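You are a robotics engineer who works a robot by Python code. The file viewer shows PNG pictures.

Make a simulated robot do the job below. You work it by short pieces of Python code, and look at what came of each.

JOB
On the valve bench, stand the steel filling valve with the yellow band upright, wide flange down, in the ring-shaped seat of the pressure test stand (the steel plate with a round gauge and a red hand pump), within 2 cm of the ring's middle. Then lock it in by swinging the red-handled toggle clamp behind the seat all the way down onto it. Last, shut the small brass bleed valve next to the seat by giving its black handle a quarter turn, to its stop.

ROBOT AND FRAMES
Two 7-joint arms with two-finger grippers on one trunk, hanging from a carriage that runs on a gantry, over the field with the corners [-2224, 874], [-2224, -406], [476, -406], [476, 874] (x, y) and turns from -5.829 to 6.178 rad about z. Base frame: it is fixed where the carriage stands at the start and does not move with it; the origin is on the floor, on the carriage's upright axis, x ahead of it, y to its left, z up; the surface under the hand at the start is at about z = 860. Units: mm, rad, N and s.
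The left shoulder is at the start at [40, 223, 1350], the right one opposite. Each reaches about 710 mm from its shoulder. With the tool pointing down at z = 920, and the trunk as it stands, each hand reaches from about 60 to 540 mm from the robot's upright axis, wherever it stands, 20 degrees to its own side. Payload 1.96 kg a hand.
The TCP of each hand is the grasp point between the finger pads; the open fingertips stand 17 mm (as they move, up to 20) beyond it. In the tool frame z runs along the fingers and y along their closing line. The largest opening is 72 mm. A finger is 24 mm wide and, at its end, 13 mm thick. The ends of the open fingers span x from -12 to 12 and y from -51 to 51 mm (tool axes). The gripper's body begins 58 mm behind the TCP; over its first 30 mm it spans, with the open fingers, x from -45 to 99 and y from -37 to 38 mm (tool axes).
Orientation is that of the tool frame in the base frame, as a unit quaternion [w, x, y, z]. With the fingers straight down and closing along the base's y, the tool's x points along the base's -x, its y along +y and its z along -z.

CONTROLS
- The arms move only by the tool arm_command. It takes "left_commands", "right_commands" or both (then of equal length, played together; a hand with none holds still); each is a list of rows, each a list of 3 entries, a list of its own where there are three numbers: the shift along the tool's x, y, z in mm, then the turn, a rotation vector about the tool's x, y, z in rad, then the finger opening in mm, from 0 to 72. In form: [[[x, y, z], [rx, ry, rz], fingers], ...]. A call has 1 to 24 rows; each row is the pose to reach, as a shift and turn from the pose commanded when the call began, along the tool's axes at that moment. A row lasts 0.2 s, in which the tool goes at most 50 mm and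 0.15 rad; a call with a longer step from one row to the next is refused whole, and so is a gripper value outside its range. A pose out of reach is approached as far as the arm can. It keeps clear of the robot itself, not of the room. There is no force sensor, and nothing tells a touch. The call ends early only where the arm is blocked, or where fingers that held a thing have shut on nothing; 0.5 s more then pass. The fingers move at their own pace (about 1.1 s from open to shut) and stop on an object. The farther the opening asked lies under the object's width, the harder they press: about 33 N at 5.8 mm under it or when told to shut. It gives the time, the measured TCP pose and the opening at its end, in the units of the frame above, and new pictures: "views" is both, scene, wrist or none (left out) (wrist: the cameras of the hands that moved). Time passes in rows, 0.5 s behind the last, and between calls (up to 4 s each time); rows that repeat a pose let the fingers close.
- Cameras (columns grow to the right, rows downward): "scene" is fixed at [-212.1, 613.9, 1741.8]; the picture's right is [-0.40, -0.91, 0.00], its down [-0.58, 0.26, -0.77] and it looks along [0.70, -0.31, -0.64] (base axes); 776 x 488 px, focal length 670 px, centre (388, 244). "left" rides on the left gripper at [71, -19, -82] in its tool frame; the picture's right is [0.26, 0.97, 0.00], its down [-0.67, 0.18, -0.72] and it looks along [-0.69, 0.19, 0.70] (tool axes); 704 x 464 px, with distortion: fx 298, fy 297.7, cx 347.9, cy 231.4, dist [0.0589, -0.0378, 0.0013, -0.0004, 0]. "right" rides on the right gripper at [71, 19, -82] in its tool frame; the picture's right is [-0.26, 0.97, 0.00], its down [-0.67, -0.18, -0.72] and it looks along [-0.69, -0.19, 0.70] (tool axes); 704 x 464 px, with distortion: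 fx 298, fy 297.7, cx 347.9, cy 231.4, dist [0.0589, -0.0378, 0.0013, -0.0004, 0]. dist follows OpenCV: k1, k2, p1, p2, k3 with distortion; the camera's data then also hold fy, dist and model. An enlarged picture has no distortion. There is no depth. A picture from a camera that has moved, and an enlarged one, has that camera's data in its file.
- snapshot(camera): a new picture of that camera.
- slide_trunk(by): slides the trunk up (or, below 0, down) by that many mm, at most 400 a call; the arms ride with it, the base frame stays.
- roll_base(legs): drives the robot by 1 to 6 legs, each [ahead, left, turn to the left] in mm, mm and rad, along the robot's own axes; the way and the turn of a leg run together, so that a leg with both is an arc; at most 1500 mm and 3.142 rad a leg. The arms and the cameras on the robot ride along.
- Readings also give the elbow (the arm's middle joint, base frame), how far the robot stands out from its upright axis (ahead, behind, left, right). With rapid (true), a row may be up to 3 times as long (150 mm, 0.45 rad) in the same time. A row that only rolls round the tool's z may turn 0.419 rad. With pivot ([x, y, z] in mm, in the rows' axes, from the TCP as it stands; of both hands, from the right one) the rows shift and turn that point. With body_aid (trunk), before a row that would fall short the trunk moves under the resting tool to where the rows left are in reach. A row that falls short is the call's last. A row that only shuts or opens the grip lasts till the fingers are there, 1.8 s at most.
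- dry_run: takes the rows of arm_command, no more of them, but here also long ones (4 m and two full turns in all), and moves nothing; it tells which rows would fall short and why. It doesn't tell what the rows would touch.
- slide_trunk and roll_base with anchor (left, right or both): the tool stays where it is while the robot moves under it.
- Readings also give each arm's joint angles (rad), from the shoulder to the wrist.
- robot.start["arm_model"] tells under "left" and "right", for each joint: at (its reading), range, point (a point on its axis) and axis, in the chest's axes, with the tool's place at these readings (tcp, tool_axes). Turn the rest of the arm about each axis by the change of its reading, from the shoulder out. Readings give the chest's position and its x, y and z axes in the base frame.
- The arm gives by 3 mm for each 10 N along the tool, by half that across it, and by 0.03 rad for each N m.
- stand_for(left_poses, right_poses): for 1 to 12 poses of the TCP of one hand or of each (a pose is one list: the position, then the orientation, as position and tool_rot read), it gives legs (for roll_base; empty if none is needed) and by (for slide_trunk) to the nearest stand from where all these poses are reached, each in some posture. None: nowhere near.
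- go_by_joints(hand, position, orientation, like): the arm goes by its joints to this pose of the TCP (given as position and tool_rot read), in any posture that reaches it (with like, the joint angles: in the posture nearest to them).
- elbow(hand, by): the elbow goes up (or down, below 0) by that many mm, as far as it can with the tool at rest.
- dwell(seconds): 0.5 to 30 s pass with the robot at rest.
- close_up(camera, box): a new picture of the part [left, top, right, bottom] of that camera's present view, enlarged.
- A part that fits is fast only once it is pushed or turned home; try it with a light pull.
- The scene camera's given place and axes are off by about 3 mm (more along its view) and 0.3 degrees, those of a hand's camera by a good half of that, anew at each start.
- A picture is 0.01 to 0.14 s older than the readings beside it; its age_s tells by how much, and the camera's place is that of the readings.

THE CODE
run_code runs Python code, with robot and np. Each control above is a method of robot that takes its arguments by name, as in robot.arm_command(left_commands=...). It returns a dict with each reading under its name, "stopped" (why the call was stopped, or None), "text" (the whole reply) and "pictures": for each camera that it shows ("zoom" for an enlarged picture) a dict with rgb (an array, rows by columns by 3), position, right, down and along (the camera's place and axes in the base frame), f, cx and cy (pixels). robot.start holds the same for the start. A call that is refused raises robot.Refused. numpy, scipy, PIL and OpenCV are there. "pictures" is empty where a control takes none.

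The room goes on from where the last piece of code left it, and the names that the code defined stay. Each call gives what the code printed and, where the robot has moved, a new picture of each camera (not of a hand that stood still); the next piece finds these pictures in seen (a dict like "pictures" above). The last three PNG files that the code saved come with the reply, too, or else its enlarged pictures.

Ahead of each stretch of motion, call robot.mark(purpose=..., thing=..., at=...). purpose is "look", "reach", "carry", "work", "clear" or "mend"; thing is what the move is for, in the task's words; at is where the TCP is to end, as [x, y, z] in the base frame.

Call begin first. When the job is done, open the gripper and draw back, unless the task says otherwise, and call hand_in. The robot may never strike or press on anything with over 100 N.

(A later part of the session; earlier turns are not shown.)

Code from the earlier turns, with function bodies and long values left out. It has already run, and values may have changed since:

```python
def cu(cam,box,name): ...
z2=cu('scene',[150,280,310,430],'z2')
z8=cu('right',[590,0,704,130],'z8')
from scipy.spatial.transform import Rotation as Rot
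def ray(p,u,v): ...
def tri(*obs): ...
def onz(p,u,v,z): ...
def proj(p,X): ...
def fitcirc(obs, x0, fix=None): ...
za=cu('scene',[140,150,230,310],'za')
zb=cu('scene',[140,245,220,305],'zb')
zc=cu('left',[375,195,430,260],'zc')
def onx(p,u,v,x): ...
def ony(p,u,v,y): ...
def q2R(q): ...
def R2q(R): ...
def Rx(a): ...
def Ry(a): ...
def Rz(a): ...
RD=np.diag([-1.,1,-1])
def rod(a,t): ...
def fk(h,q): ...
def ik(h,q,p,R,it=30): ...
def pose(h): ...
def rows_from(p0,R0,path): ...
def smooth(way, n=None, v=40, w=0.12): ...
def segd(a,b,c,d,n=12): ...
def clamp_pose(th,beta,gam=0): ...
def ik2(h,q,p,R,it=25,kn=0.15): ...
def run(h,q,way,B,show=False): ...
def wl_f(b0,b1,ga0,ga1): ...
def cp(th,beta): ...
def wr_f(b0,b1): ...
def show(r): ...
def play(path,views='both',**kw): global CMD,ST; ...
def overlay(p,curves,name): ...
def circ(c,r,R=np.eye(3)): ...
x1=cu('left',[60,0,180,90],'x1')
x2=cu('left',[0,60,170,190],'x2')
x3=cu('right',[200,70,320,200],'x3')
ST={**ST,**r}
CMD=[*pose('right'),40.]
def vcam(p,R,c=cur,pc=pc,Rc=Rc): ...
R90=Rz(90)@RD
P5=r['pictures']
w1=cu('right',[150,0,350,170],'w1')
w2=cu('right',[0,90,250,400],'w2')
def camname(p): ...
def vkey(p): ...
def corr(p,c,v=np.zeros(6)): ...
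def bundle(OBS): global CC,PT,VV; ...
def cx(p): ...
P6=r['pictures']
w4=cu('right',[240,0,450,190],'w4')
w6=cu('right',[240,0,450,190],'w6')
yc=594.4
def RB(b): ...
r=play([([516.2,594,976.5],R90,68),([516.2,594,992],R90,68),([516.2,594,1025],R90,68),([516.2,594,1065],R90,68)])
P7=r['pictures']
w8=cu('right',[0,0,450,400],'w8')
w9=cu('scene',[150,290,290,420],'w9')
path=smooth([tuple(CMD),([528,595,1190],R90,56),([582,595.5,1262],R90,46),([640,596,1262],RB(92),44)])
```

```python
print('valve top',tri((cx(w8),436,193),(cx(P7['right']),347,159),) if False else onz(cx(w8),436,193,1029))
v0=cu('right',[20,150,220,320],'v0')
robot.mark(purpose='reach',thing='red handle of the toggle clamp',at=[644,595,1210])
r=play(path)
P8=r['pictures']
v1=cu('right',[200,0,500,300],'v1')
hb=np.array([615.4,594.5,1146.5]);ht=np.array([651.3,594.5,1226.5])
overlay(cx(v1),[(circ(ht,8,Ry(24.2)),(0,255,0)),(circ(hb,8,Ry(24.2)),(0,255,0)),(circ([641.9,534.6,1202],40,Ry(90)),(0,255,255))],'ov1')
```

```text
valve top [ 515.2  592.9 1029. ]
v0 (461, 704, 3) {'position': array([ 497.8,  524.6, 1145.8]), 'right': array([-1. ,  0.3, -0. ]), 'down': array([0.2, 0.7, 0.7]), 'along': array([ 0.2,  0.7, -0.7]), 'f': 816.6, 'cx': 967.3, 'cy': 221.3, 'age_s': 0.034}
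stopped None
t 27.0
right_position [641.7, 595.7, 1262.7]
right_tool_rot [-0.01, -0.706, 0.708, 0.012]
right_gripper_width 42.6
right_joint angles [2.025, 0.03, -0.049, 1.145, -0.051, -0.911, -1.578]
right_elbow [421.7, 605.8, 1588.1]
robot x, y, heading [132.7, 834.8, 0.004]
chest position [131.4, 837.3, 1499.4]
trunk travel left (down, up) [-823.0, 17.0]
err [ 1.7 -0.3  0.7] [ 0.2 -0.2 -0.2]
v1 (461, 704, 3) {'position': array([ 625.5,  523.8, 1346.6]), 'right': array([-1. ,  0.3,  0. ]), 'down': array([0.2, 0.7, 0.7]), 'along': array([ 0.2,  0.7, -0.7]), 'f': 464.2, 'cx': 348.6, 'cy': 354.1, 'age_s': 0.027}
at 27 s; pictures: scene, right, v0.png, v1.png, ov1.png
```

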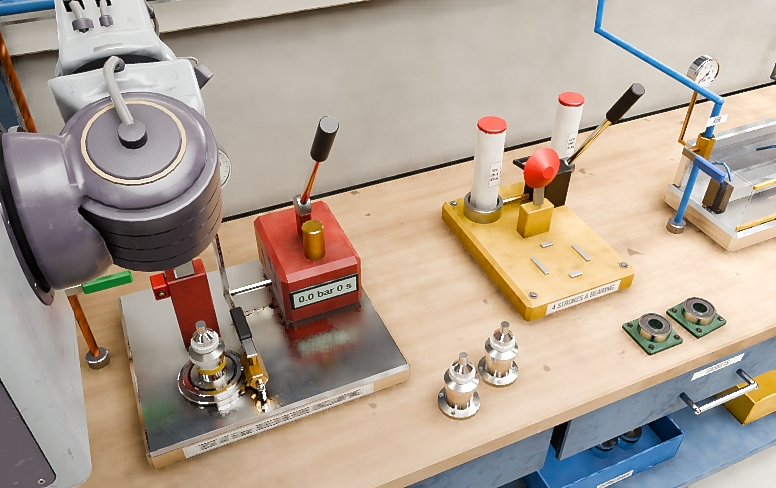

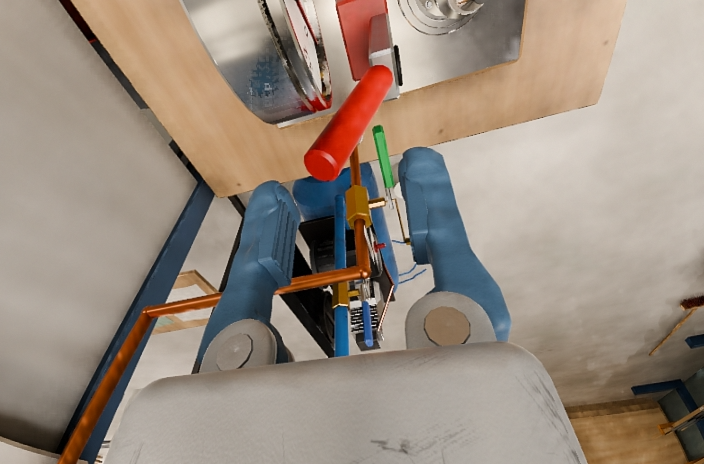

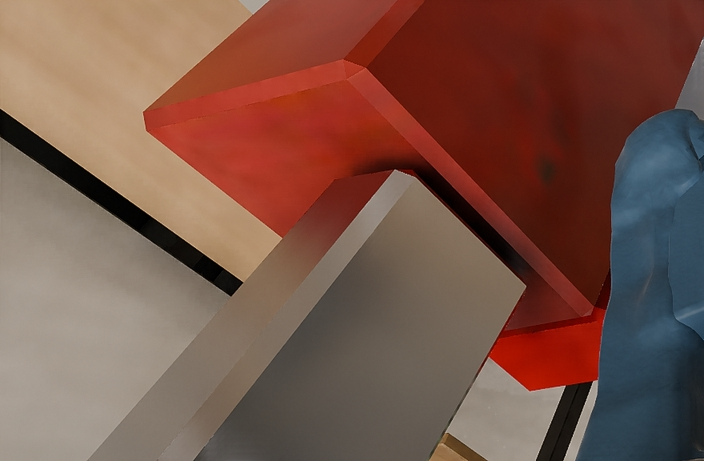

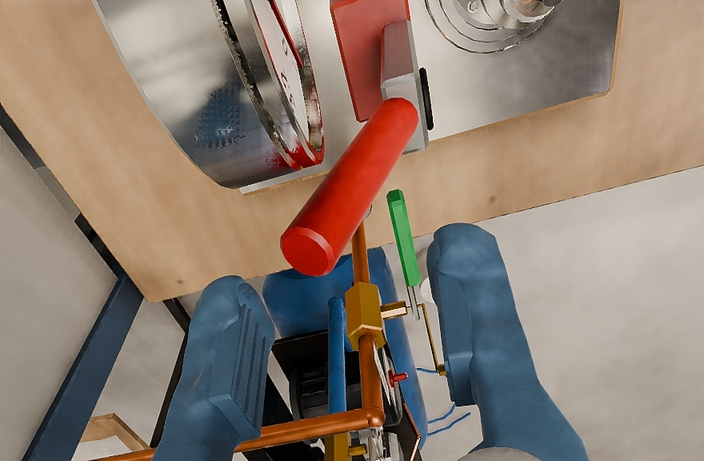

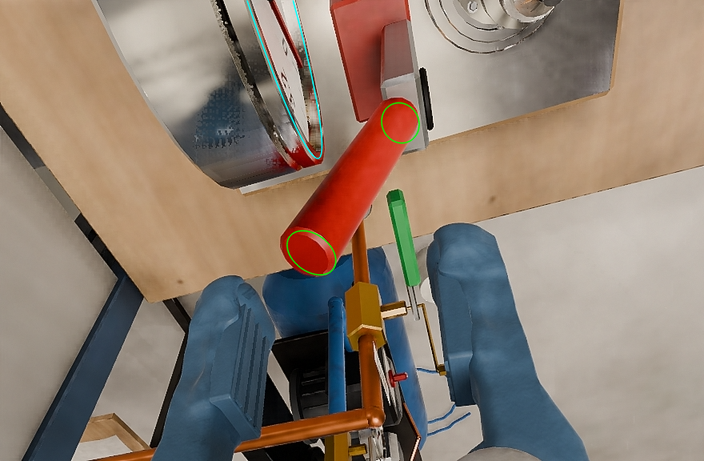

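```python
PIV=np.array([604.4,595,1044.]);C0=np.array([640.7,595,1201.9])
def cl(th,beta,piv=None):
    piv=PIV if piv is None else piv
    R=RB(beta);return piv+Ry(-th)@(C0-piv)-12*R[:,2],R
def bet(th):return 102-th*76/96
pg,Rg=cl(0,102)
path=smooth([tuple(CMD),([649,595.5,1240],RB(97),44),(pg,Rg,44)],n=5)+[(pg,Rg,19)]
sw=[(*cl(t,bet(t)),19) for t in np.arange(8,105,8)]
d=robot.dry_run(right_commands=rows_from(CMD[0],CMD[1],path+sw))['text'];print(d)
if 'every row' in d:
    robot.mark(purpose='reach',thing='red handle of the toggle clamp',at=pg.tolist())
    r=play(path);P9=r['pictures']
    v2=cu('right',[220,0,480,300],'v2')
```

```text
every row is in reach
stopped None
t 29.0
right_position [643.6, 595.6, 1213.2]
right_tool_rot [-0.073, -0.703, 0.704, 0.076]
right_gripper_width 19.0
right_joint angles [1.705, 0.042, -0.03, 0.705, -0.054, -1.211, -1.567]
right_elbow [436.4, 603.7, 1507.4]
robot x, y, heading [132.7, 834.8, 0.004]
chest position [131.4, 837.3, 1499.3]
trunk travel left (down, up) [-823.0, 17.0]
err [ 0.4  0.6 -0.4] [ 0.2  0.1 -0.1]
v2 (461, 704, 3) {'position': array([ 641.3,  523.5, 1296.7]), 'right': array([-0.9,  0.3,  0.2]), 'down': array([0.3, 0.7, 0.7]), 'along': array([ 0. ,  0.7, -0.7]), 'f': 464.2, 'cx': 348.5, 'cy': 354.1, 'age_s': 0.038}
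at 29 s; pictures: scene, right, v2.png
```

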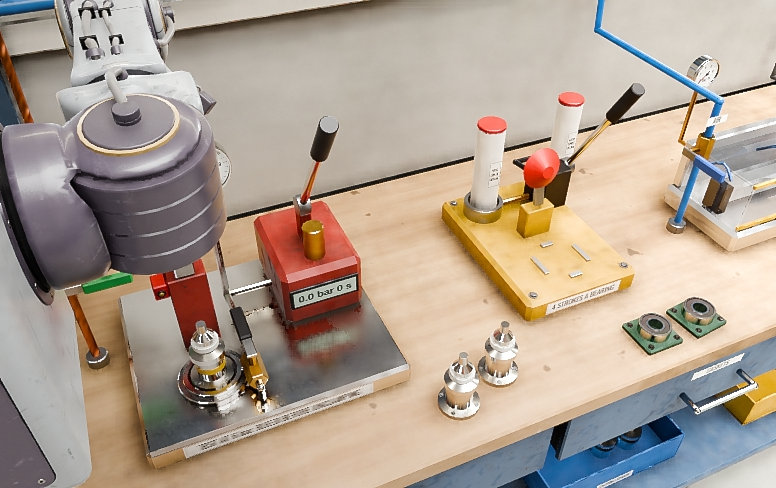

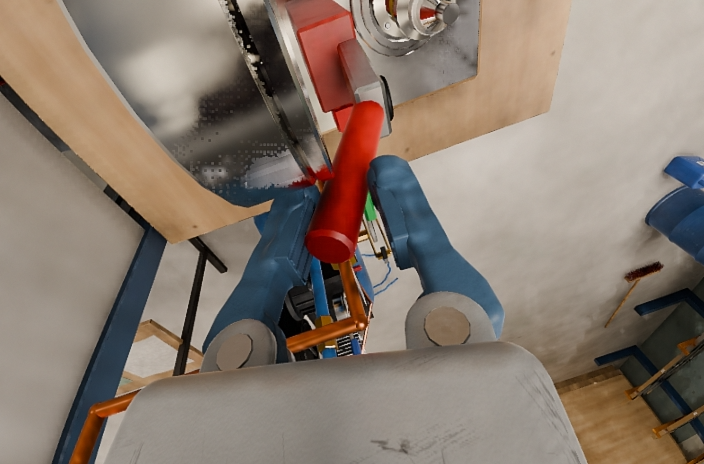

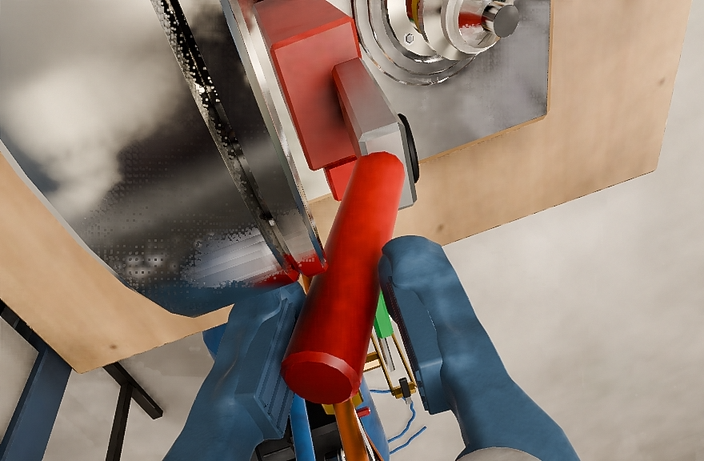

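```python
robot.mark(purpose='work',thing='red-handled toggle clamp',at=cl(96,26)[0].tolist())
r=play([(*cl(t,bet(t)),19) for t in (2,6,12,19,26,33,40,46,51,54)])
P10=r['pictures']
v3=cu('right',[220,0,480,300],'v3')
v4=cu('scene',[130,230,290,400],'v4')
```

```text
stopped None
t 31.6
right_position [492.6, 593.9, 1176.6]
right_tool_rot [-0.189, 0.683, -0.68, 0.187]
right_gripper_width 19.0
right_joint angles [2.072, 0.082, -0.079, 2.208, -0.106, 0.67, -1.717]
right_elbow [413.9, 592.5, 1603.9]
robot x, y, heading [132.7, 834.8, 0.004]
chest position [131.5, 837.3, 1499.9]
trunk travel left (down, up) [-823.0, 17.0]
err [ 0.7 -1.1  0.1] [ 0.1 -0.1  0.3]
v3 (461, 704, 3) {'position': array([ 435.4,  522.6, 1237.6]), 'right': array([-0.8,  0.3, -0.5]), 'down': array([-0.2,  0.7,  0.7]), 'along': array([ 0.5,  0.7, -0.5]), 'f': 464.2, 'cx': 348.5, 'cy': 354.1, 'age_s': 0.031}
v4 (488, 776, 3) {'position': array([-212.1,  613.9, 1741.8]), 'right': array([-0.4, -0.9,  0. ]), 'down': array([-0.6,  0.3, -0.8]), 'along': array([ 0.7, -0.3, -0.6]), 'f': 1924.4, 'cx': 899.0, 'cy': 40.2, 'age_s': 0.091}
at 32 s; pictures: scene, right, v3.png, v4.png
```

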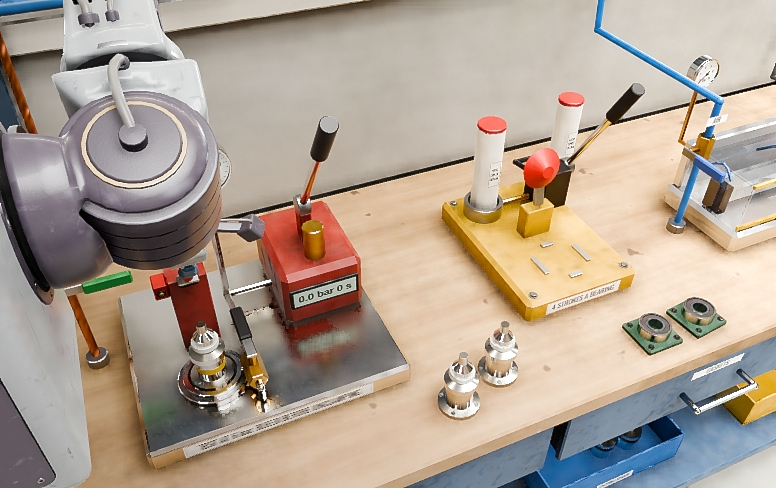

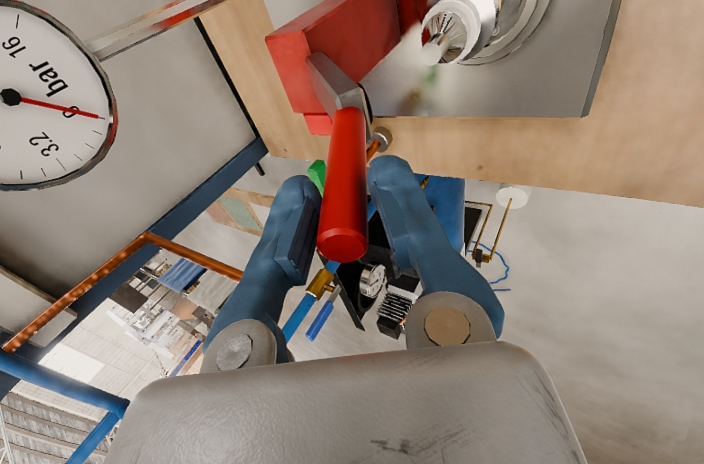

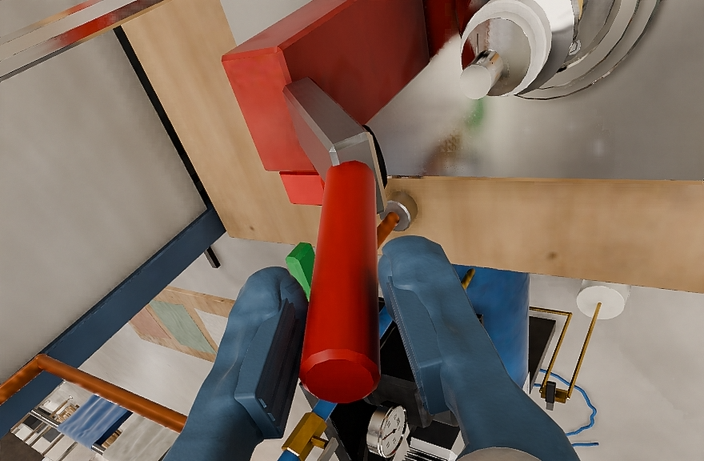

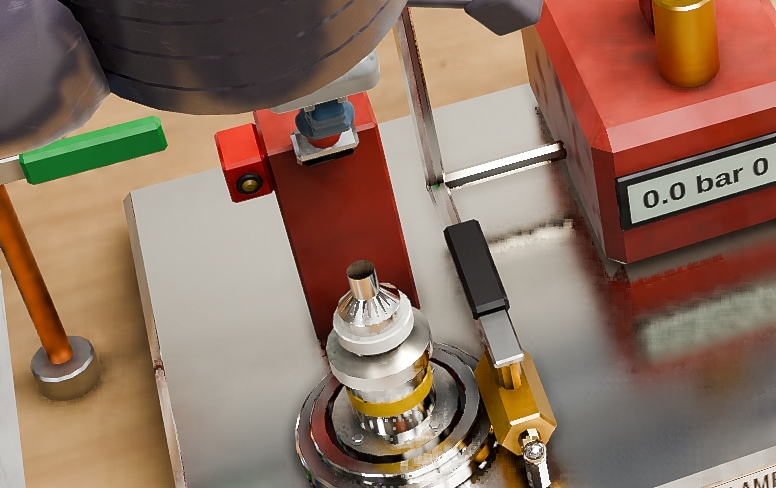

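```python
hb=np.array([615.6,594.3,1146.5]);ht=np.array([652,594.3,1226.5]);padc=np.array([601.6,594.3,1132.3])
def clampcurves(th,col=(0,255,0)):
    T=lambda X:PIV+Ry(-th)@(X-PIV)
    return [(circ(T(ht),9,Ry(24.2-th)),col),(circ(T(hb),9,Ry(24.2-th)),col),(circ(T(padc),12,Ry(95.5-th)),col)]
overlay(cx(v3),clampcurves(54),'ov3')
print('pad at 96',PIV+Ry(-96)@(padc-PIV))
robot.mark(purpose='work',thing='red-handled toggle clamp',at=cl(98,bet(98))[0].tolist())
r=play([(*cl(t,bet(t)),19) for t in (57,62,68,74,80,85,89,92.5,95,97)])
P11=r['pictures']
v5=cu('right',[220,0,480,300],'v5')
overlay(cx(v5),clampcurves(97),'ov5')
v6=cu('right',[270,20,430,150],'v6')
```

```text
pad at 96 [ 516.9  594.3 1032. ]
stopped None
t 34.1
right_position [431.7, 594.8, 1066.5]
right_tool_rot [-0.378, 0.598, -0.596, 0.379]
right_gripper_width 19.0
right_joint angles [1.145, -0.119, -0.318, 1.763, -0.665, 1.749, -1.908]
right_elbow [398.8, 638.0, 1371.5]
robot x, y, heading [132.7, 834.8, 0.004]
chest position [131.4, 837.3, 1500.0]
trunk travel left (down, up) [-823.0, 17.0]
err [-0.7 -0.2  0.6] [-0.2  0.   0.1]
v5 (461, 704, 3) {'position': array([ 350.6,  524.8, 1083.6]), 'right': array([-0.4,  0.3, -0.9]), 'down': array([-0.6,  0.7,  0.5]), 'along': array([ 0.7,  0.7, -0.1]), 'f': 464.2, 'cx': 348.5, 'cy': 354.1, 'age_s': 0.025}
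v6 (461, 704, 3) {'position': array([ 350.6,  524.8, 1083.6]), 'right': array([-0.4,  0.3, -0.9]), 'down': array([-0.6,  0.7,  0.5]), 'along': array([ 0.7,  0.7, -0.1]), 'f': 1080.2, 'cx': 344.3, 'cy': 754.3, 'age_s': 0.025}
at 34 s; pictures: scene, right, v5.png, ov5.png, v6.png
```

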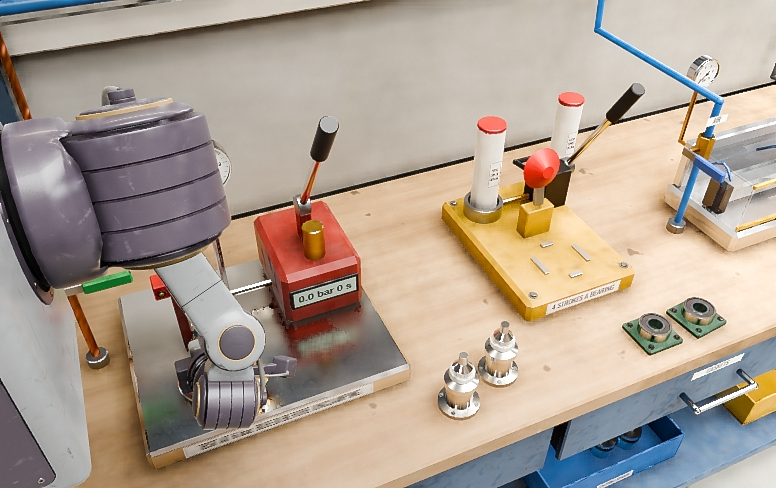

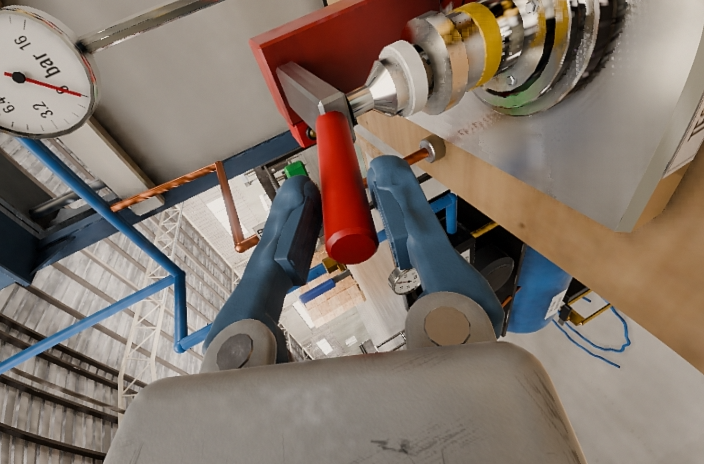

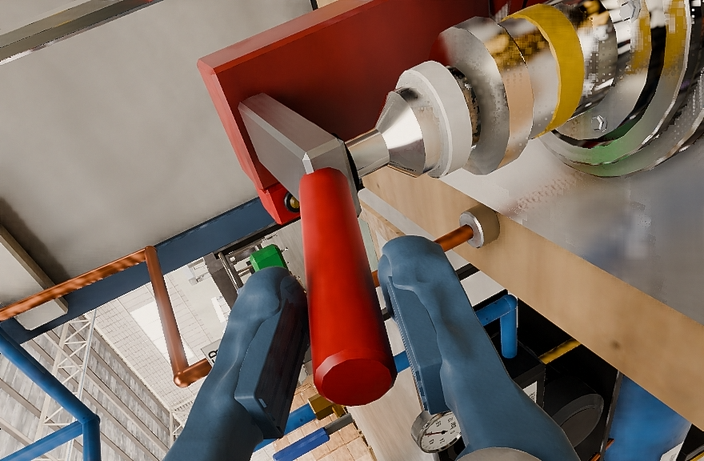

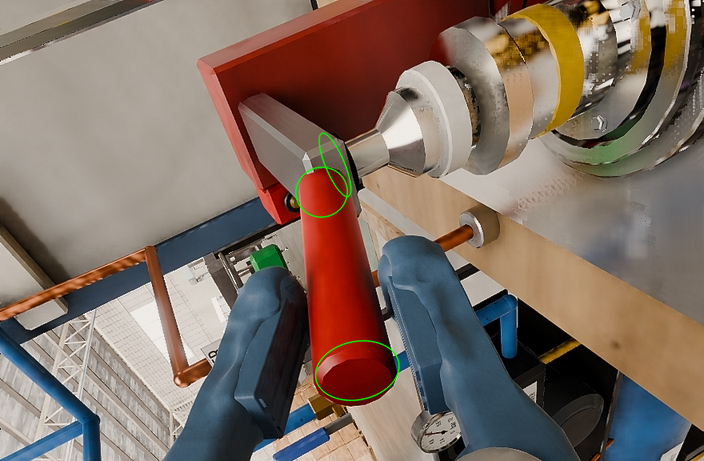

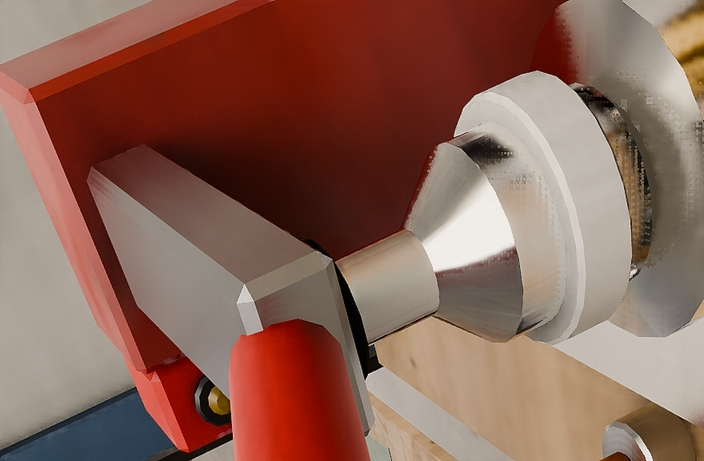

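```python
robot.mark(purpose='work',thing='red-handled toggle clamp',at=cl(99,bet(97))[0].tolist())
r=play([(*cl(t,bet(97)),19) for t in (98,99)])
P12=r['pictures']
v7=cu('right',[220,0,480,300],'v7')
v8=cu('right',[270,20,430,150],'v8')
```

```text
stopped None
t 35.1
right_position [433.1, 594.4, 1063.7]
right_tool_rot [-0.382, 0.595, -0.594, 0.383]
right_gripper_width 21.1
right_joint angles [1.129, -0.115, -0.316, 1.742, -0.66, 1.759, -1.906]
right_elbow [390.6, 637.1, 1365.7]
robot x, y, heading [132.7, 834.8, 0.004]
chest position [133.4, 836.8, 1501.3]
trunk travel left (down, up) [-823.0, 17.0]
err [ 1.2 -0.6  3.4] [-0.1 -0.7  0. ]
v7 (461, 704, 3) {'position': array([ 351.7,  524.1, 1079.4]), 'right': array([-0.4,  0.3, -0.9]), 'down': array([-0.6,  0.7,  0.5]), 'along': array([ 0.7,  0.7, -0.1]), 'f': 464.2, 'cx': 348.5, 'cy': 354.1, 'age_s': 0.022}
v8 (461, 704, 3) {'position': array([ 351.7,  524.1, 1079.4]), 'right': array([-0.4,  0.3, -0.9]), 'down': array([-0.6,  0.7,  0.5]), 'along': array([ 0.7,  0.7, -0.1]), 'f': 1080.2, 'cx': 344.3, 'cy': 754.3, 'age_s': 0.022}
at 35 s; pictures: scene, v7.png, v8.png
```

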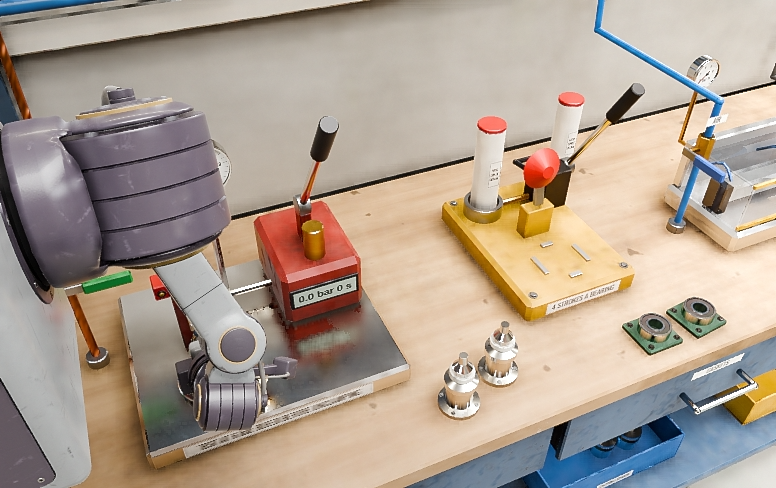

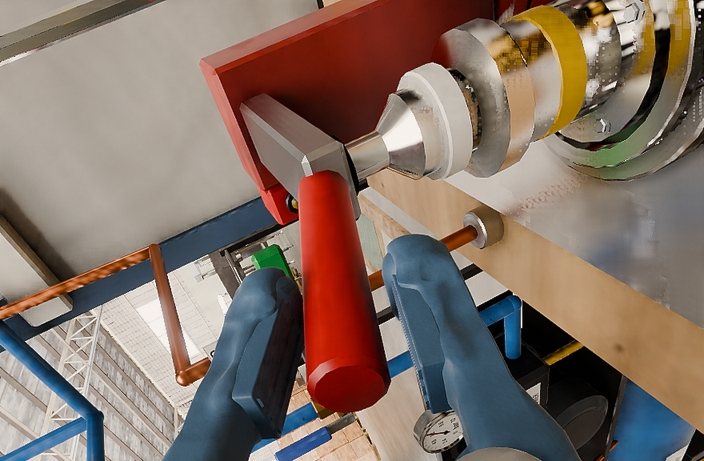

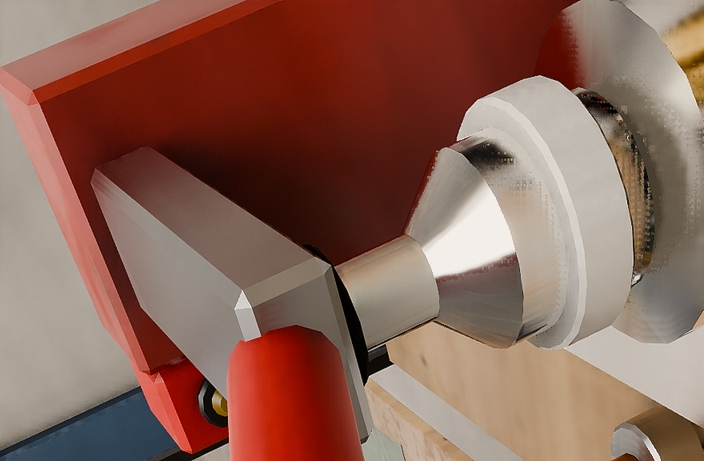

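```python
c_=cx
print('grip far L bottom/top',tri((c_(P5['right']),80,105),(c_(P6['right']),120,104),(c_(x1),256,373)))
print('grip far R',tri((c_(P5['right']),50,72),(c_(P6['right']),69,43),(c_(z2),423,88)))
print('grip near L',tri((c_(w1),186,185),(c_(w4),266,98),(c_(w6),266,150),(c_(z2),421,194)))
print('grip near R top',tri((c_(w1),112,74),(c_(z2),456,179),(c_(x1),153,190)))
print('stem base',tri((c_(z2),464,271),(c_(x1),207,104),(c_(x3),334,350),(c_(z8),568,201)))
def box(c,h,R=np.eye(3)):
    s=np.array([[-1,-1,-1],[1,-1,-1],[1,1,-1],[-1,1,-1],[-1,-1,-1],[-1,-1,1],[1,-1,1],[1,-1,-1],[1,-1,1],[1,1,1],[1,1,-1],[1,1,1],[-1,1,1],[-1,1,-1],[-1,1,1],[-1,-1,1]])
    return np.array(c)+(s*h)@R.T
BP=np.array([484,534.3,0])
def bleedcurves(a,col=(0,255,0)):
    R=Rz(-a);return [(box(BP+R@[65,0,971],[33,9.5,5.5],R),col),(box(BP+R@[12,0,971],[20,8,2.5],R),col),(circ(BP+[0,0,946],6),(0,0,255)),(circ(BP+[0,0,968],6),(0,0,255))]
overlay(cx(w9),bleedcurves(0),'ob1');overlay(cx(x1),bleedcurves(0),'ob2');overlay(cx(z8),bleedcurves(0),'ob3')
```

```text
grip far L bottom/top (array([578.6, 543.6, 976.9]), [0.6, 0.7, 0.1])
grip far R (array([579.6, 525.3, 976.4]), [0.6, 0.8, 0.5])
grip near L (array([511.7, 543.2, 975. ]), [0.4, 0.5, 0.3, 0.8])
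grip near R top (array([512.3, 525.4, 977.3]), [1.3, 1.2, 0.4])
stem base (array([486.6, 534.2, 943.7]), [0.4, 0.3, 0.4, 0.5])
at 35 s; pictures: ob1.png, ob2.png, ob3.png
```

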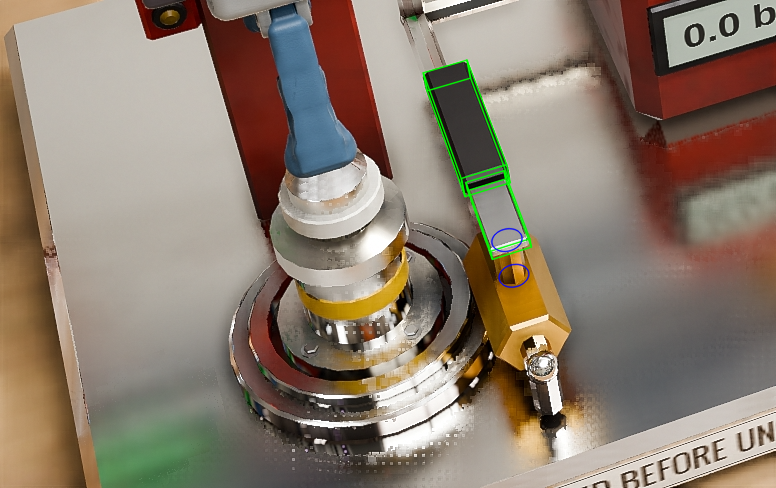

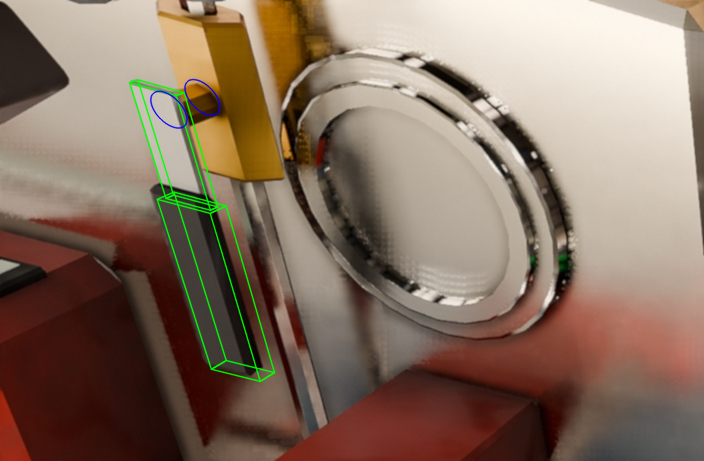

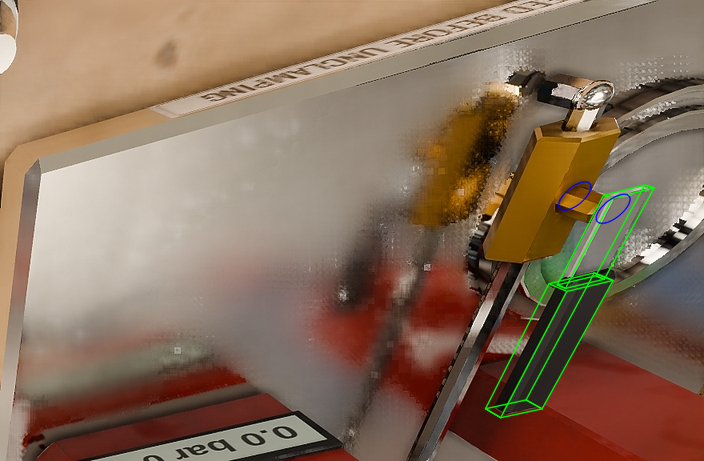

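```python
from scipy.spatial import cKDTree
def bpts(lo,hi,s=4):
    g=[np.linspace(a,b,max(2,int((b-a)/s)+1)) for a,b in zip(lo,hi)];X=np.stack(np.meshgrid(*g),-1).reshape(-1,3)
    return X[(np.isclose(X,lo)|np.isclose(X,hi)).any(1)]
def cpts(a,b,r,s=4):
    a=np.array(a,float);b=np.array(b,float);d=b-a;L=np.linalg.norm(d);d/=L;u=np.cross(d,[.3,.5,.8]);u/=np.linalg.norm(u);v=np.cross(d,u)
    t=np.linspace(0,2*np.pi,max(8,int(6.3*r/s)));ring=np.outer(np.cos(t),u)+np.outer(np.sin(t),v)
    return np.vstack([a+d*h+r*ring for h in np.linspace(0,L,int(L/s)+2)]+[e+rr*ring for e in(a,b) for rr in np.arange(0,r,s)])
T97=lambda X:PIV+Ry(-97)@(X-PIV)
OB={'col':bpts([595,564,900],[635,625,1053]),'carm':bpts([503,580,1032],[600,609,1052]),'chandle':cpts(T97(hb),T97(ht),9.5),
'valve':np.vstack([cpts([516,594,911],[516,594,981],27),cpts([516,594,981],[516,594,1005],20),cpts([516,594,1005],[516,594,1030],12)]),
'pump':bpts([578,322,900],[725,450,1012]),'knob':cpts([616,386,1010],[616,386,1070],17),'lever':cpts([667,386,1080],[497,387,1326],17),
'gauge':cpts([640,534.6,1202],[672,534.6,1202],42),'gpipe':cpts([666,535,930],[666,535,1170],7)}
TR={k:cKDTree(v) for k,v in OB.items()}
HB=np.vstack([bpts([-33,-38,-88],[33,38,-58]),cpts([0,0,-85],[0,0,-135],46),bpts([-60,-24,-122],[-38,24,-84]),bpts([58,0,-110],[99,39,-62]),cpts([0,0,-135],[0,0,-215],58,6)])
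def handpts(g):return np.vstack([HB]+[bpts([-12,g/2-2,0],[12,g/2+15,20])*[1,s,1] for s in(1,-1)]+[bpts([-12,20,-58],[12,41,-35])*[1,s,1] for s in(1,-1)])
def clear(p,R,g):
    X=handpts(g)@R.T+p;d={k:round(float(t.query(X)[0].min())) for k,t in TR.items()};return dict(sorted(d.items(),key=lambda a:a[1])[:3])
BP=np.array([486,534.3,973.5])
def bl(a,r=65,l0=10,l1=2):
    R=Rx(l0+(l1-l0)*min(a,90)/90)@Rz(-a)@RD;return BP+Rz(-a)@[r,0,0]-9*R[:,2],R
for a in(0,15,30,45,60,75,90,95):print(a,bl(a)[0],clear(*bl(a),20))
pe,Re=cl(97,bet(97));pb,Rb_=bl(0)
out=[(pe,Re,38)]
way=[(pe,Re,38),(pe-Re[:,2]*12+[0,-35,0],Re,38),([440,515,1085],Rot.from_rotvec(0.25*Rot.from_matrix(Rb_@Re.T).as_rotvec()).as_matrix()@Re,38),([515,505,1050],Rot.from_rotvec(0.9*Rot.from_matrix(Rb_@Re.T).as_rotvec()).as_matrix()@Re,35),(pb-Rb_[:,2]*32,Rb_,35)]
go=smooth(way,w=0.13)
for p,R,g in go:print(p,clear(p,R,g))
print(len(go),clear(pb,Rb_,35))
print(robot.dry_run(right_commands=rows_from(CMD[0],CMD[1],out+go[1::2]+[(pb,Rb_,35)]+[(*bl(a),19) for a in(20,40,60,80,96)]))['text'])
a=run('right',ST['right_joint angles'],way[1:]+[(pb,Rb_)]+[bl(a) for a in(30,60,93)],(131.4,837.3,0.2,1500),True)
```

```text
0 [551.  532.7 982.4] {'col': 12, 'carm': 14, 'valve': 14}
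15 [548.8 516.1 982.4] {'chandle': 16, 'carm': 21, 'pump': 25}
30 [542.3 500.7 982.4] {'chandle': 10, 'carm': 17, 'lever': 23}
45 [532.  487.4 982.5] {'chandle': 9, 'carm': 11, 'lever': 20}
60 [518.5 477.3 982.5] {'carm': 3, 'chandle': 11, 'lever': 23}
75 [502.8 471.  982.5] {'carm': 7, 'chandle': 16, 'valve': 23}
90 [486.  469.  982.5] {'carm': 14, 'chandle': 19, 'valve': 24}
95 [480.3 469.2 982.5] {'carm': 16, 'chandle': 20, 'valve': 26}
[ 426.3  578.  1068.2] {'chandle': 6, 'carm': 56, 'valve': 69}
[ 421.7  555.2 1072.1] {'chandle': 20, 'carm': 63, 'valve': 78}
[ 424.5  538.2 1077. ] {'chandle': 33, 'carm': 68, 'valve': 83}
[ 429.9  525.4 1081.5] {'chandle': 42, 'carm': 74, 'valve': 87}
[ 436.3  517.3 1084.4] {'chandle': 46, 'carm': 76, 'valve': 88}
[ 442.1  514.2 1085. ] {'chandle': 45, 'carm': 73, 'valve': 85}
[ 447.6  512.3 1084.4] {'chandle': 41, 'carm': 70, 'valve': 81}
[ 452.9  510.7 1083.2] {'chandle': 40, 'carm': 66, 'valve': 77}
[ 458.4  509.2 1081.4] {'chandle': 41, 'carm': 62, 'valve': 72}
[ 464.3  508.  1078.8] {'chandle': 44, 'carm': 57, 'valve': 67}
[ 470.8  507.  1075.5] {'chandle': 45, 'carm': 52, 'valve': 62}
[ 478.1  506.2 1071.5] {'chandle': 45, 'carm': 47, 'valve': 56}
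[ 486.4  505.6 1066.7] {'carm': 42, 'chandle': 45, 'valve': 51}
[ 495.9  505.2 1061.1] {'carm': 40, 'chandle': 45, 'valve': 45}
[ 506.9  505.  1054.7] {'carm': 40, 'valve': 43, 'lever': 45}
[ 520.8  506.8 1045.4] {'lever': 30, 'carm': 38, 'valve': 41}
[ 540.4  519.9 1025. ] {'valve': 22, 'carm': 28, 'lever': 30}
[ 551.   527.2 1013.9] {'carm': 19, 'valve': 19, 'col': 29}
18 {'valve': 8, 'col': 12, 'carm': 14}
every row is in reach
[ 425.7  578.1 1066.9] [1.12, -0.12, -0.38, 1.77, -0.65, 1.78, -1.83] 0.0 [ 394.9  637.7 1363.7] 260
[ 421.7  554.8 1072.5] [1.13, -0.12, -0.45, 1.81, -0.65, 1.77, -1.73] 0.0 [ 396.2  635.7 1365.4] 252
[ 425.4  536.  1078.3] [1.2, -0.09, -0.47, 1.86, -0.7, 1.67, -1.65] 0.0 [ 405.7  626.3 1381.4] 235
[ 432.1  522.3 1082.9] [1.28, -0.03, -0.46, 1.91, -0.75, 1.53, -1.62] 0.0 [ 415.4  610.8 1402.2] 216
[ 439.4  515.3 1085. ] [1.4, 0.1, -0.37, 1.94, -0.72, 1.37, -1.62] 0.001 [ 422.5  580.5 1430. ] 196
[ 445.8  512.9 1084.6] [1.52, 0.27, -0.22, 1.96, -0.53, 1.19, -1.58] 0.001 [ 420.3  540.5 1459.3] 181
[ 452.1  511.  1083.4] [1.61, 0.4, -0.09, 1.97, -0.3, 1.03, -1.46] 0.001 [ 412.4  511.6 1480.7] 173
[ 458.6  509.3 1081.3] [1.66, 0.46, -0.01, 1.95, -0.11, 0.87, -1.3] 0.001 [ 407.1  498.5 1493.9] 167
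[ 465.5  507.9 1078.3] [1.7, 0.5, 0.04, 1.91, 0.01, 0.71, -1.16] 0.001 [ 404.   492.4 1502. ] 160
[ 473.3  506.8 1074.2] [1.72, 0.52, 0.08, 1.84, 0.07, 0.54, -1.05] 0.0 [ 401.9  488.6 1505.6] 151
[ 482.1  505.9 1069.3] [1.71, 0.53, 0.12, 1.76, 0.11, 0.36, -0.95] 0.0 [ 400.3  485.7 1504.9] 140
[ 492.4  505.4 1063.3] [1.69, 0.55, 0.16, 1.65, 0.14, 0.17, -0.86] 0.0 [ 399.3  483.9 1499.4] 128
[ 504.3  505.1 1056.2] [1.64, 0.55, 0.21, 1.51, 0.15, -0.02, -0.78] 0.0 [ 398.9  483.7 1488.9] 117
[ 519.6  506.2 1047.2] [1.56, 0.54, 0.27, 1.32, 0.16, -0.22, -0.7] 0.001 [ 399.5  487.4 1471.1] 109
[ 549.3  524.5 1020.4] [1.35, 0.44, 0.38, 0.95, 0.15, -0.48, -0.58] 0.001 [ 401.6  513.7 1423.2] 119
[551.  532.7 982.5] [1.13, 0.35, 0.42, 0.62, 0.1, -0.61, -0.53] 0.002 [ 386.5  537.5 1370.4] 131
[550.1 528.5 982.4] [1.12, 0.36, 0.46, 0.61, 0.15, -0.6, -0.44] 0.0 [ 385.9  536.  1370.1] 130
[547.8 518.1 982.4] [1.12, 0.38, 0.5, 0.61, 0.2, -0.59, -0.36] 0.0 [ 384.   531.7 1369.8] 123
[544.5 506.5 982.4] [1.11, 0.4, 0.54, 0.6, 0.24, -0.58, -0.27] 0.0 [ 381.7  527.1 1369.2] 116
[540.8 497.9 982.4] [1.11, 0.42, 0.58, 0.61, 0.29, -0.57, -0.19] 0.0 [ 380.1  522.6 1369.7] 111
[535.2 490.2 982.4] [1.11, 0.46, 0.63, 0.64, 0.34, -0.53, -0.1] 0.0 [ 378.7  515.5 1372.6] 109
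[528.1 483.3 982.5] [1.12, 0.49, 0.68, 0.69, 0.38, -0.48, -0.01] 0.0 [ 376.7  507.4 1376. ] 109
[520.3 478.1 982.5] [1.12, 0.53, 0.73, 0.74, 0.43, -0.43, 0.08] 0.0 [ 374.2  499.3 1379.3] 110
[512.5 474.9 982.5] [1.12, 0.57, 0.78, 0.8, 0.46, -0.37, 0.18] 0.0 [ 371.   490.6 1382.6] 110
[503.9 472.1 982.5] [1.12, 0.62, 0.83, 0.86, 0.5, -0.3, 0.29] 0.0 [ 366.8  481.6 1385.4] 109
[494.6 470.1 982.5] [1.12, 0.66, 0.88, 0.92, 0.53, -0.24, 0.4] 0.0 [ 361.8  472.8 1387.7] 110
[486.7 469.2 982.5] [1.11, 0.69, 0.91, 0.97, 0.55, -0.19, 0.49] 0.0 [ 357.4  466.1 1389.1] 110
[482.6 469.1 982.5] [1.1, 0.71, 0.93, 0.99, 0.56, -0.16, 0.54] 0.001 [ 355.1  462.8 1389.8] 110
at 35 s; pictures: scene
```

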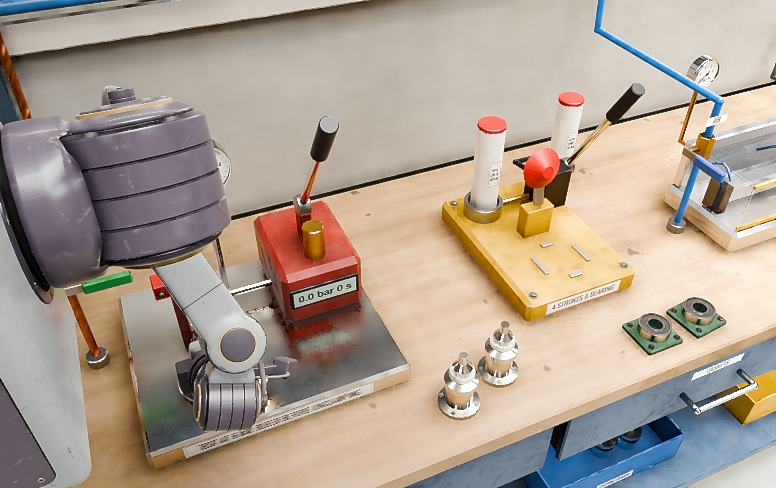

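```python
def bl(a,r=70,l0=9,l1=6,k=8):
    R=Ry(-k)@Rx(l0+(l1-l0)*min(a,90)/90)@Rz(-a)@RD;return BP+Rz(-a)@[r,0,0]-10*R[:,2],R
for prm in [(70,9,6,8),(74,9,4,8),(74,8,5,10),(76,9,3,8),(72,10,5,6)]:
    m={}
    for a in(0,15,30,45,60,75,95):
        for k,v in clear(*bl(a,*prm),20).items():m[k]=min(m.get(k,99),v)
    print(prm,m)
```

```text
(70, 9, 6, 8) {'carm': 13, 'col': 17, 'valve': 17, 'chandle': 13, 'pump': 29, 'lever': 28}
(74, 9, 4, 8) {'col': 13, 'carm': 13, 'valve': 20, 'chandle': 15, 'pump': 28, 'lever': 26}
(74, 8, 5, 10) {'carm': 12, 'col': 15, 'valve': 20, 'chandle': 14, 'pump': 30, 'lever': 31}
(76, 9, 3, 8) {'col': 11, 'carm': 13, 'valve': 21, 'chandle': 15, 'lever': 25}
(72, 10, 5, 6) {'col': 13, 'carm': 13, 'valve': 18, 'chandle': 15, 'pump': 26, 'lever': 21}
at 35 s; pictures: none, as the robot has not moved
```

```python
def bl(a,r=72,l0=9,l1=5,k=8):
    R=Ry(-k)@Rx(l0+(l1-l0)*min(a,90)/90)@Rz(-a)@RD;return BP+Rz(-a)@[r,0,0]-10*R[:,2],R
pb,Rb_=bl(0)
def mid(f):return Rot.from_rotvec(f*Rot.from_matrix(Rb_@Re.T).as_rotvec()).as_matrix()@Re
p1=pe-Re[:,2]*14+[0,-45,-1]
leave=[(pe,Re,38),(pe-Re[:,2]*4+[0,-3,0],Re,38),(pe-Re[:,2]*10+[0,-20,-1],Re,38),(p1,Re,38)]
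go=smooth([(p1,Re,38),([445,518,1078],mid(.25),38),([520,508,1046],mid(.9),35),(pb-Rb_[:,2]*32,Rb_,35)],w=0.135)
print(len(go),min(min(clear(*w).values()) for w in go),clear(pb,Rb_,35))
d=robot.dry_run(right_commands=rows_from(CMD[0],CMD[1],leave+go[1::2]+[(pb,Rb_,35)]+[(*bl(a),19) for a in(20,40,60,80,96)]))['text'];print(d)
if 'every row' in d:
    robot.mark(purpose='clear',thing='red-handled toggle clamp',at=p1.tolist())
    r=play(leave,views='wrist');P13=r['pictures'];u0=cu('right',[230,30,480,300],'u0')
    if not r['stopped']:
        robot.mark(purpose='reach',thing='black handle of the brass bleed valve',at=pb.tolist())
        r=play(go);P14=r['pictures']
        u1=cu('right',[220,0,480,300],'u1')
        def bleedcurves(a,col=(0,255,0)):
            R=Rz(-a);return [(box(BP+R@[59.5,0,0],[34.5,9.3,4.5],R),col),(box(BP+R@[7.5,0,-.5],[17.5,8,2],R),col)]
        overlay(cx(u1),bleedcurves(0),'ou1')
```

```text
16 17 {'carm': 13, 'valve': 13, 'col': 15}
every row is in reach
stopped None
t 36.5
right_position [419.9, 550.0, 1068.7]
right_tool_rot [-0.381, 0.597, -0.596, 0.377]
right_gripper_width 37.9
right_joint angles [1.082, -0.133, -0.494, 1.772, -0.656, 1.798, -1.719]
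right_elbow [392.0, 640.0, 1357.3]
robot x, y, heading [132.7, 834.8, 0.004]
chest position [133.0, 837.0, 1501.1]
trunk travel left (down, up) [-823.0, 17.0]
err [ 0.2  0.  -2.2] [ 0.2 -0.1  0.2]
u0 (461, 704, 3) {'position': array([ 337.9,  478.7, 1086.2]), 'right': array([-0.4,  0.3, -0.9]), 'down': array([-0.6,  0.7,  0.5]), 'along': array([ 0.7,  0.7, -0.1]), 'f': 514.6, 'cx': 339.8, 'cy': 342.6, 'age_s': 0.052}
stopped None
t 40.4
right_position [552.6, 527.3, 1015.9]
right_tool_rot [0.07, -0.008, 0.994, 0.081]
right_gripper_width 35.2
right_joint angles [1.34, 0.527, 0.494, 1.051, 0.162, -0.284, -0.679]
right_elbow [391.9, 494.9, 1424.2]
robot x, y, heading [132.7, 834.8, 0.004]
chest position [132.6, 838.0, 1499.7]
trunk travel left (down, up) [-823.0, 17.0]
err [ 0.4 -0.4  1.3] [ 0.3 -0.1  0.3]
u1 (461, 704, 3) {'position': array([ 470.2,  533. , 1087. ]), 'right': array([0.2, 1. , 0.2]), 'down': array([ 0.6, -0.3,  0.8]), 'along': array([ 0.8, -0.1, -0.6]), 'f': 464.2, 'cx': 348.5, 'cy': 354.1, 'age_s': 0.025}
at 40 s; pictures: scene, right, u0.png, u1.png, ou1.png
```

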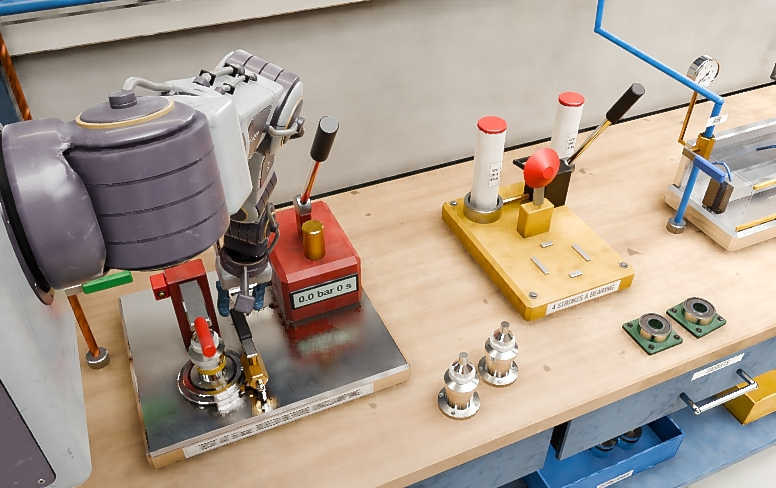

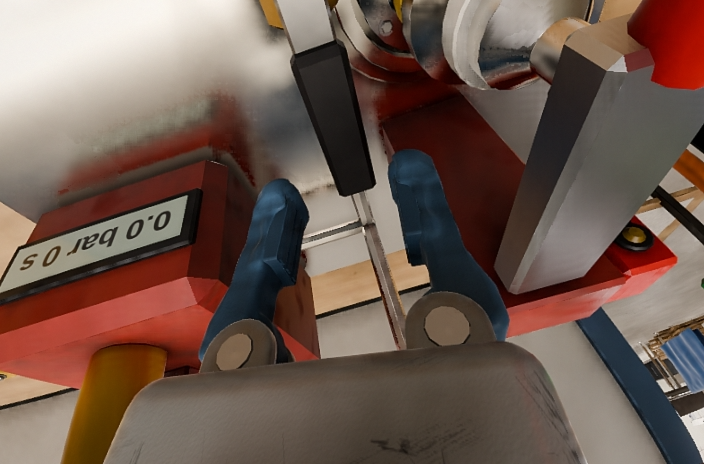

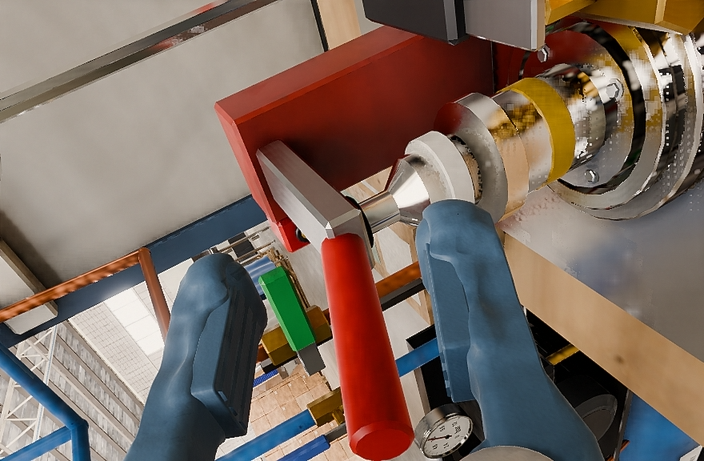

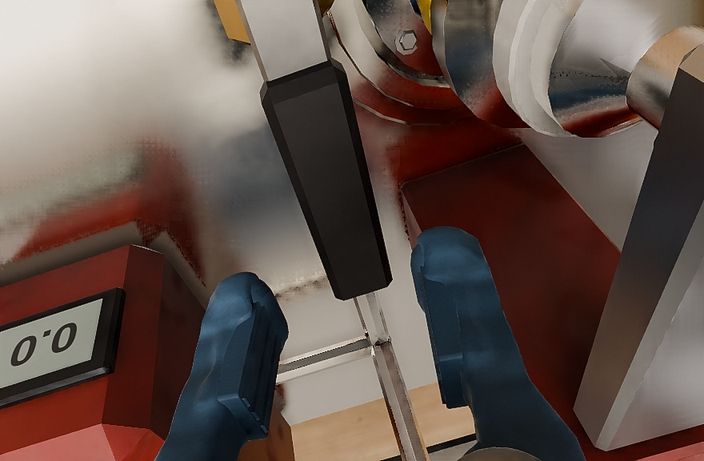

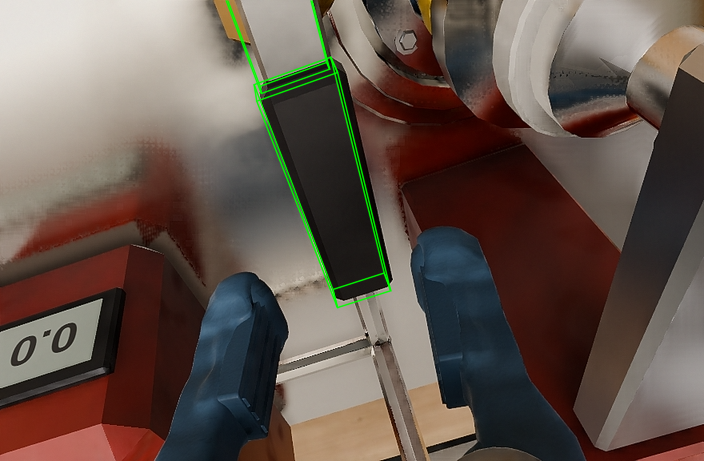

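```python
BP=np.array([486,534.7,973.0]);pb,Rb_=bl(0)
robot.mark(purpose='reach',thing='black handle of the brass bleed valve',at=pb.tolist())
r=play(smooth([tuple(CMD),(pb,Rb_,35)],n=3)+[(pb,Rb_,19)],views='wrist')
u2=cu('right',[220,0,480,300],'u2')
if not r['stopped'] and np.linalg.norm(pose('right')[0]-pb)<3:
    robot.mark(purpose='work',thing='black handle of the brass bleed valve',at=bl(90)[0].tolist())
    r=play([(*bl(a),19) for a in (3,8,15,22,29,36,42,45)]);P15=r['pictures']
    u3=cu('right',[220,0,480,300],'u3');overlay(cx(u3),bleedcurves(45),'ou3')
```

```text
stopped None
t 42.3
right_position [557.3, 531.6, 981.8]
right_tool_rot [0.07, -0.008, 0.994, 0.081]
right_gripper_width 20.6
right_joint angles [1.171, 0.433, 0.522, 0.799, 0.117, -0.363, -0.651]
right_elbow [385.5, 522.1, 1383.2]
robot x, y, heading [132.7, 834.8, 0.004]
chest position [132.8, 837.9, 1499.7]
trunk travel left (down, up) [-823.0, 17.0]
err [ 0.7 -1.5 -1. ] [ 0.3 -0.1  0.3]
u2 (461, 704, 3) {'position': array([ 475.1,  537.7, 1054.6]), 'right': array([0.2, 1. , 0.2]), 'down': array([ 0.6, -0.3,  0.8]), 'along': array([ 0.8, -0.1, -0.6]), 'f': 464.2, 'cx': 348.5, 'cy': 354.1, 'age_s': 0.053}
stopped None
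t 44.5
right_position [536.2, 483.3, 983.4]
right_tool_rot [0.04, 0.375, 0.922, 0.085]
right_gripper_width 20.6
right_joint angles [1.121, 0.597, 0.75, 0.827, 0.278, -0.319, -0.148]
right_elbow [367.4, 483.7, 1383.1]
robot x, y, heading [132.7, 834.8, 0.004]
chest position [132.7, 838.3, 1499.8]
trunk travel left (down, up) [-823.0, 17.0]
err [0.7 0.7 0.6] [ 0.3 -0.   0.3]
u3 (461, 704, 3) {'position': array([ 487.3,  535.7, 1065.5]), 'right': array([0.8, 0.5, 0.2]), 'down': array([ 0.3, -0.7,  0.7]), 'along': array([ 0.5, -0.5, -0.7]), 'f': 464.2, 'cx': 348.5, 'cy': 354.1, 'age_s': 0.03}
at 45 s; pictures: scene, right, u2.png, u3.png, ou3.png
```

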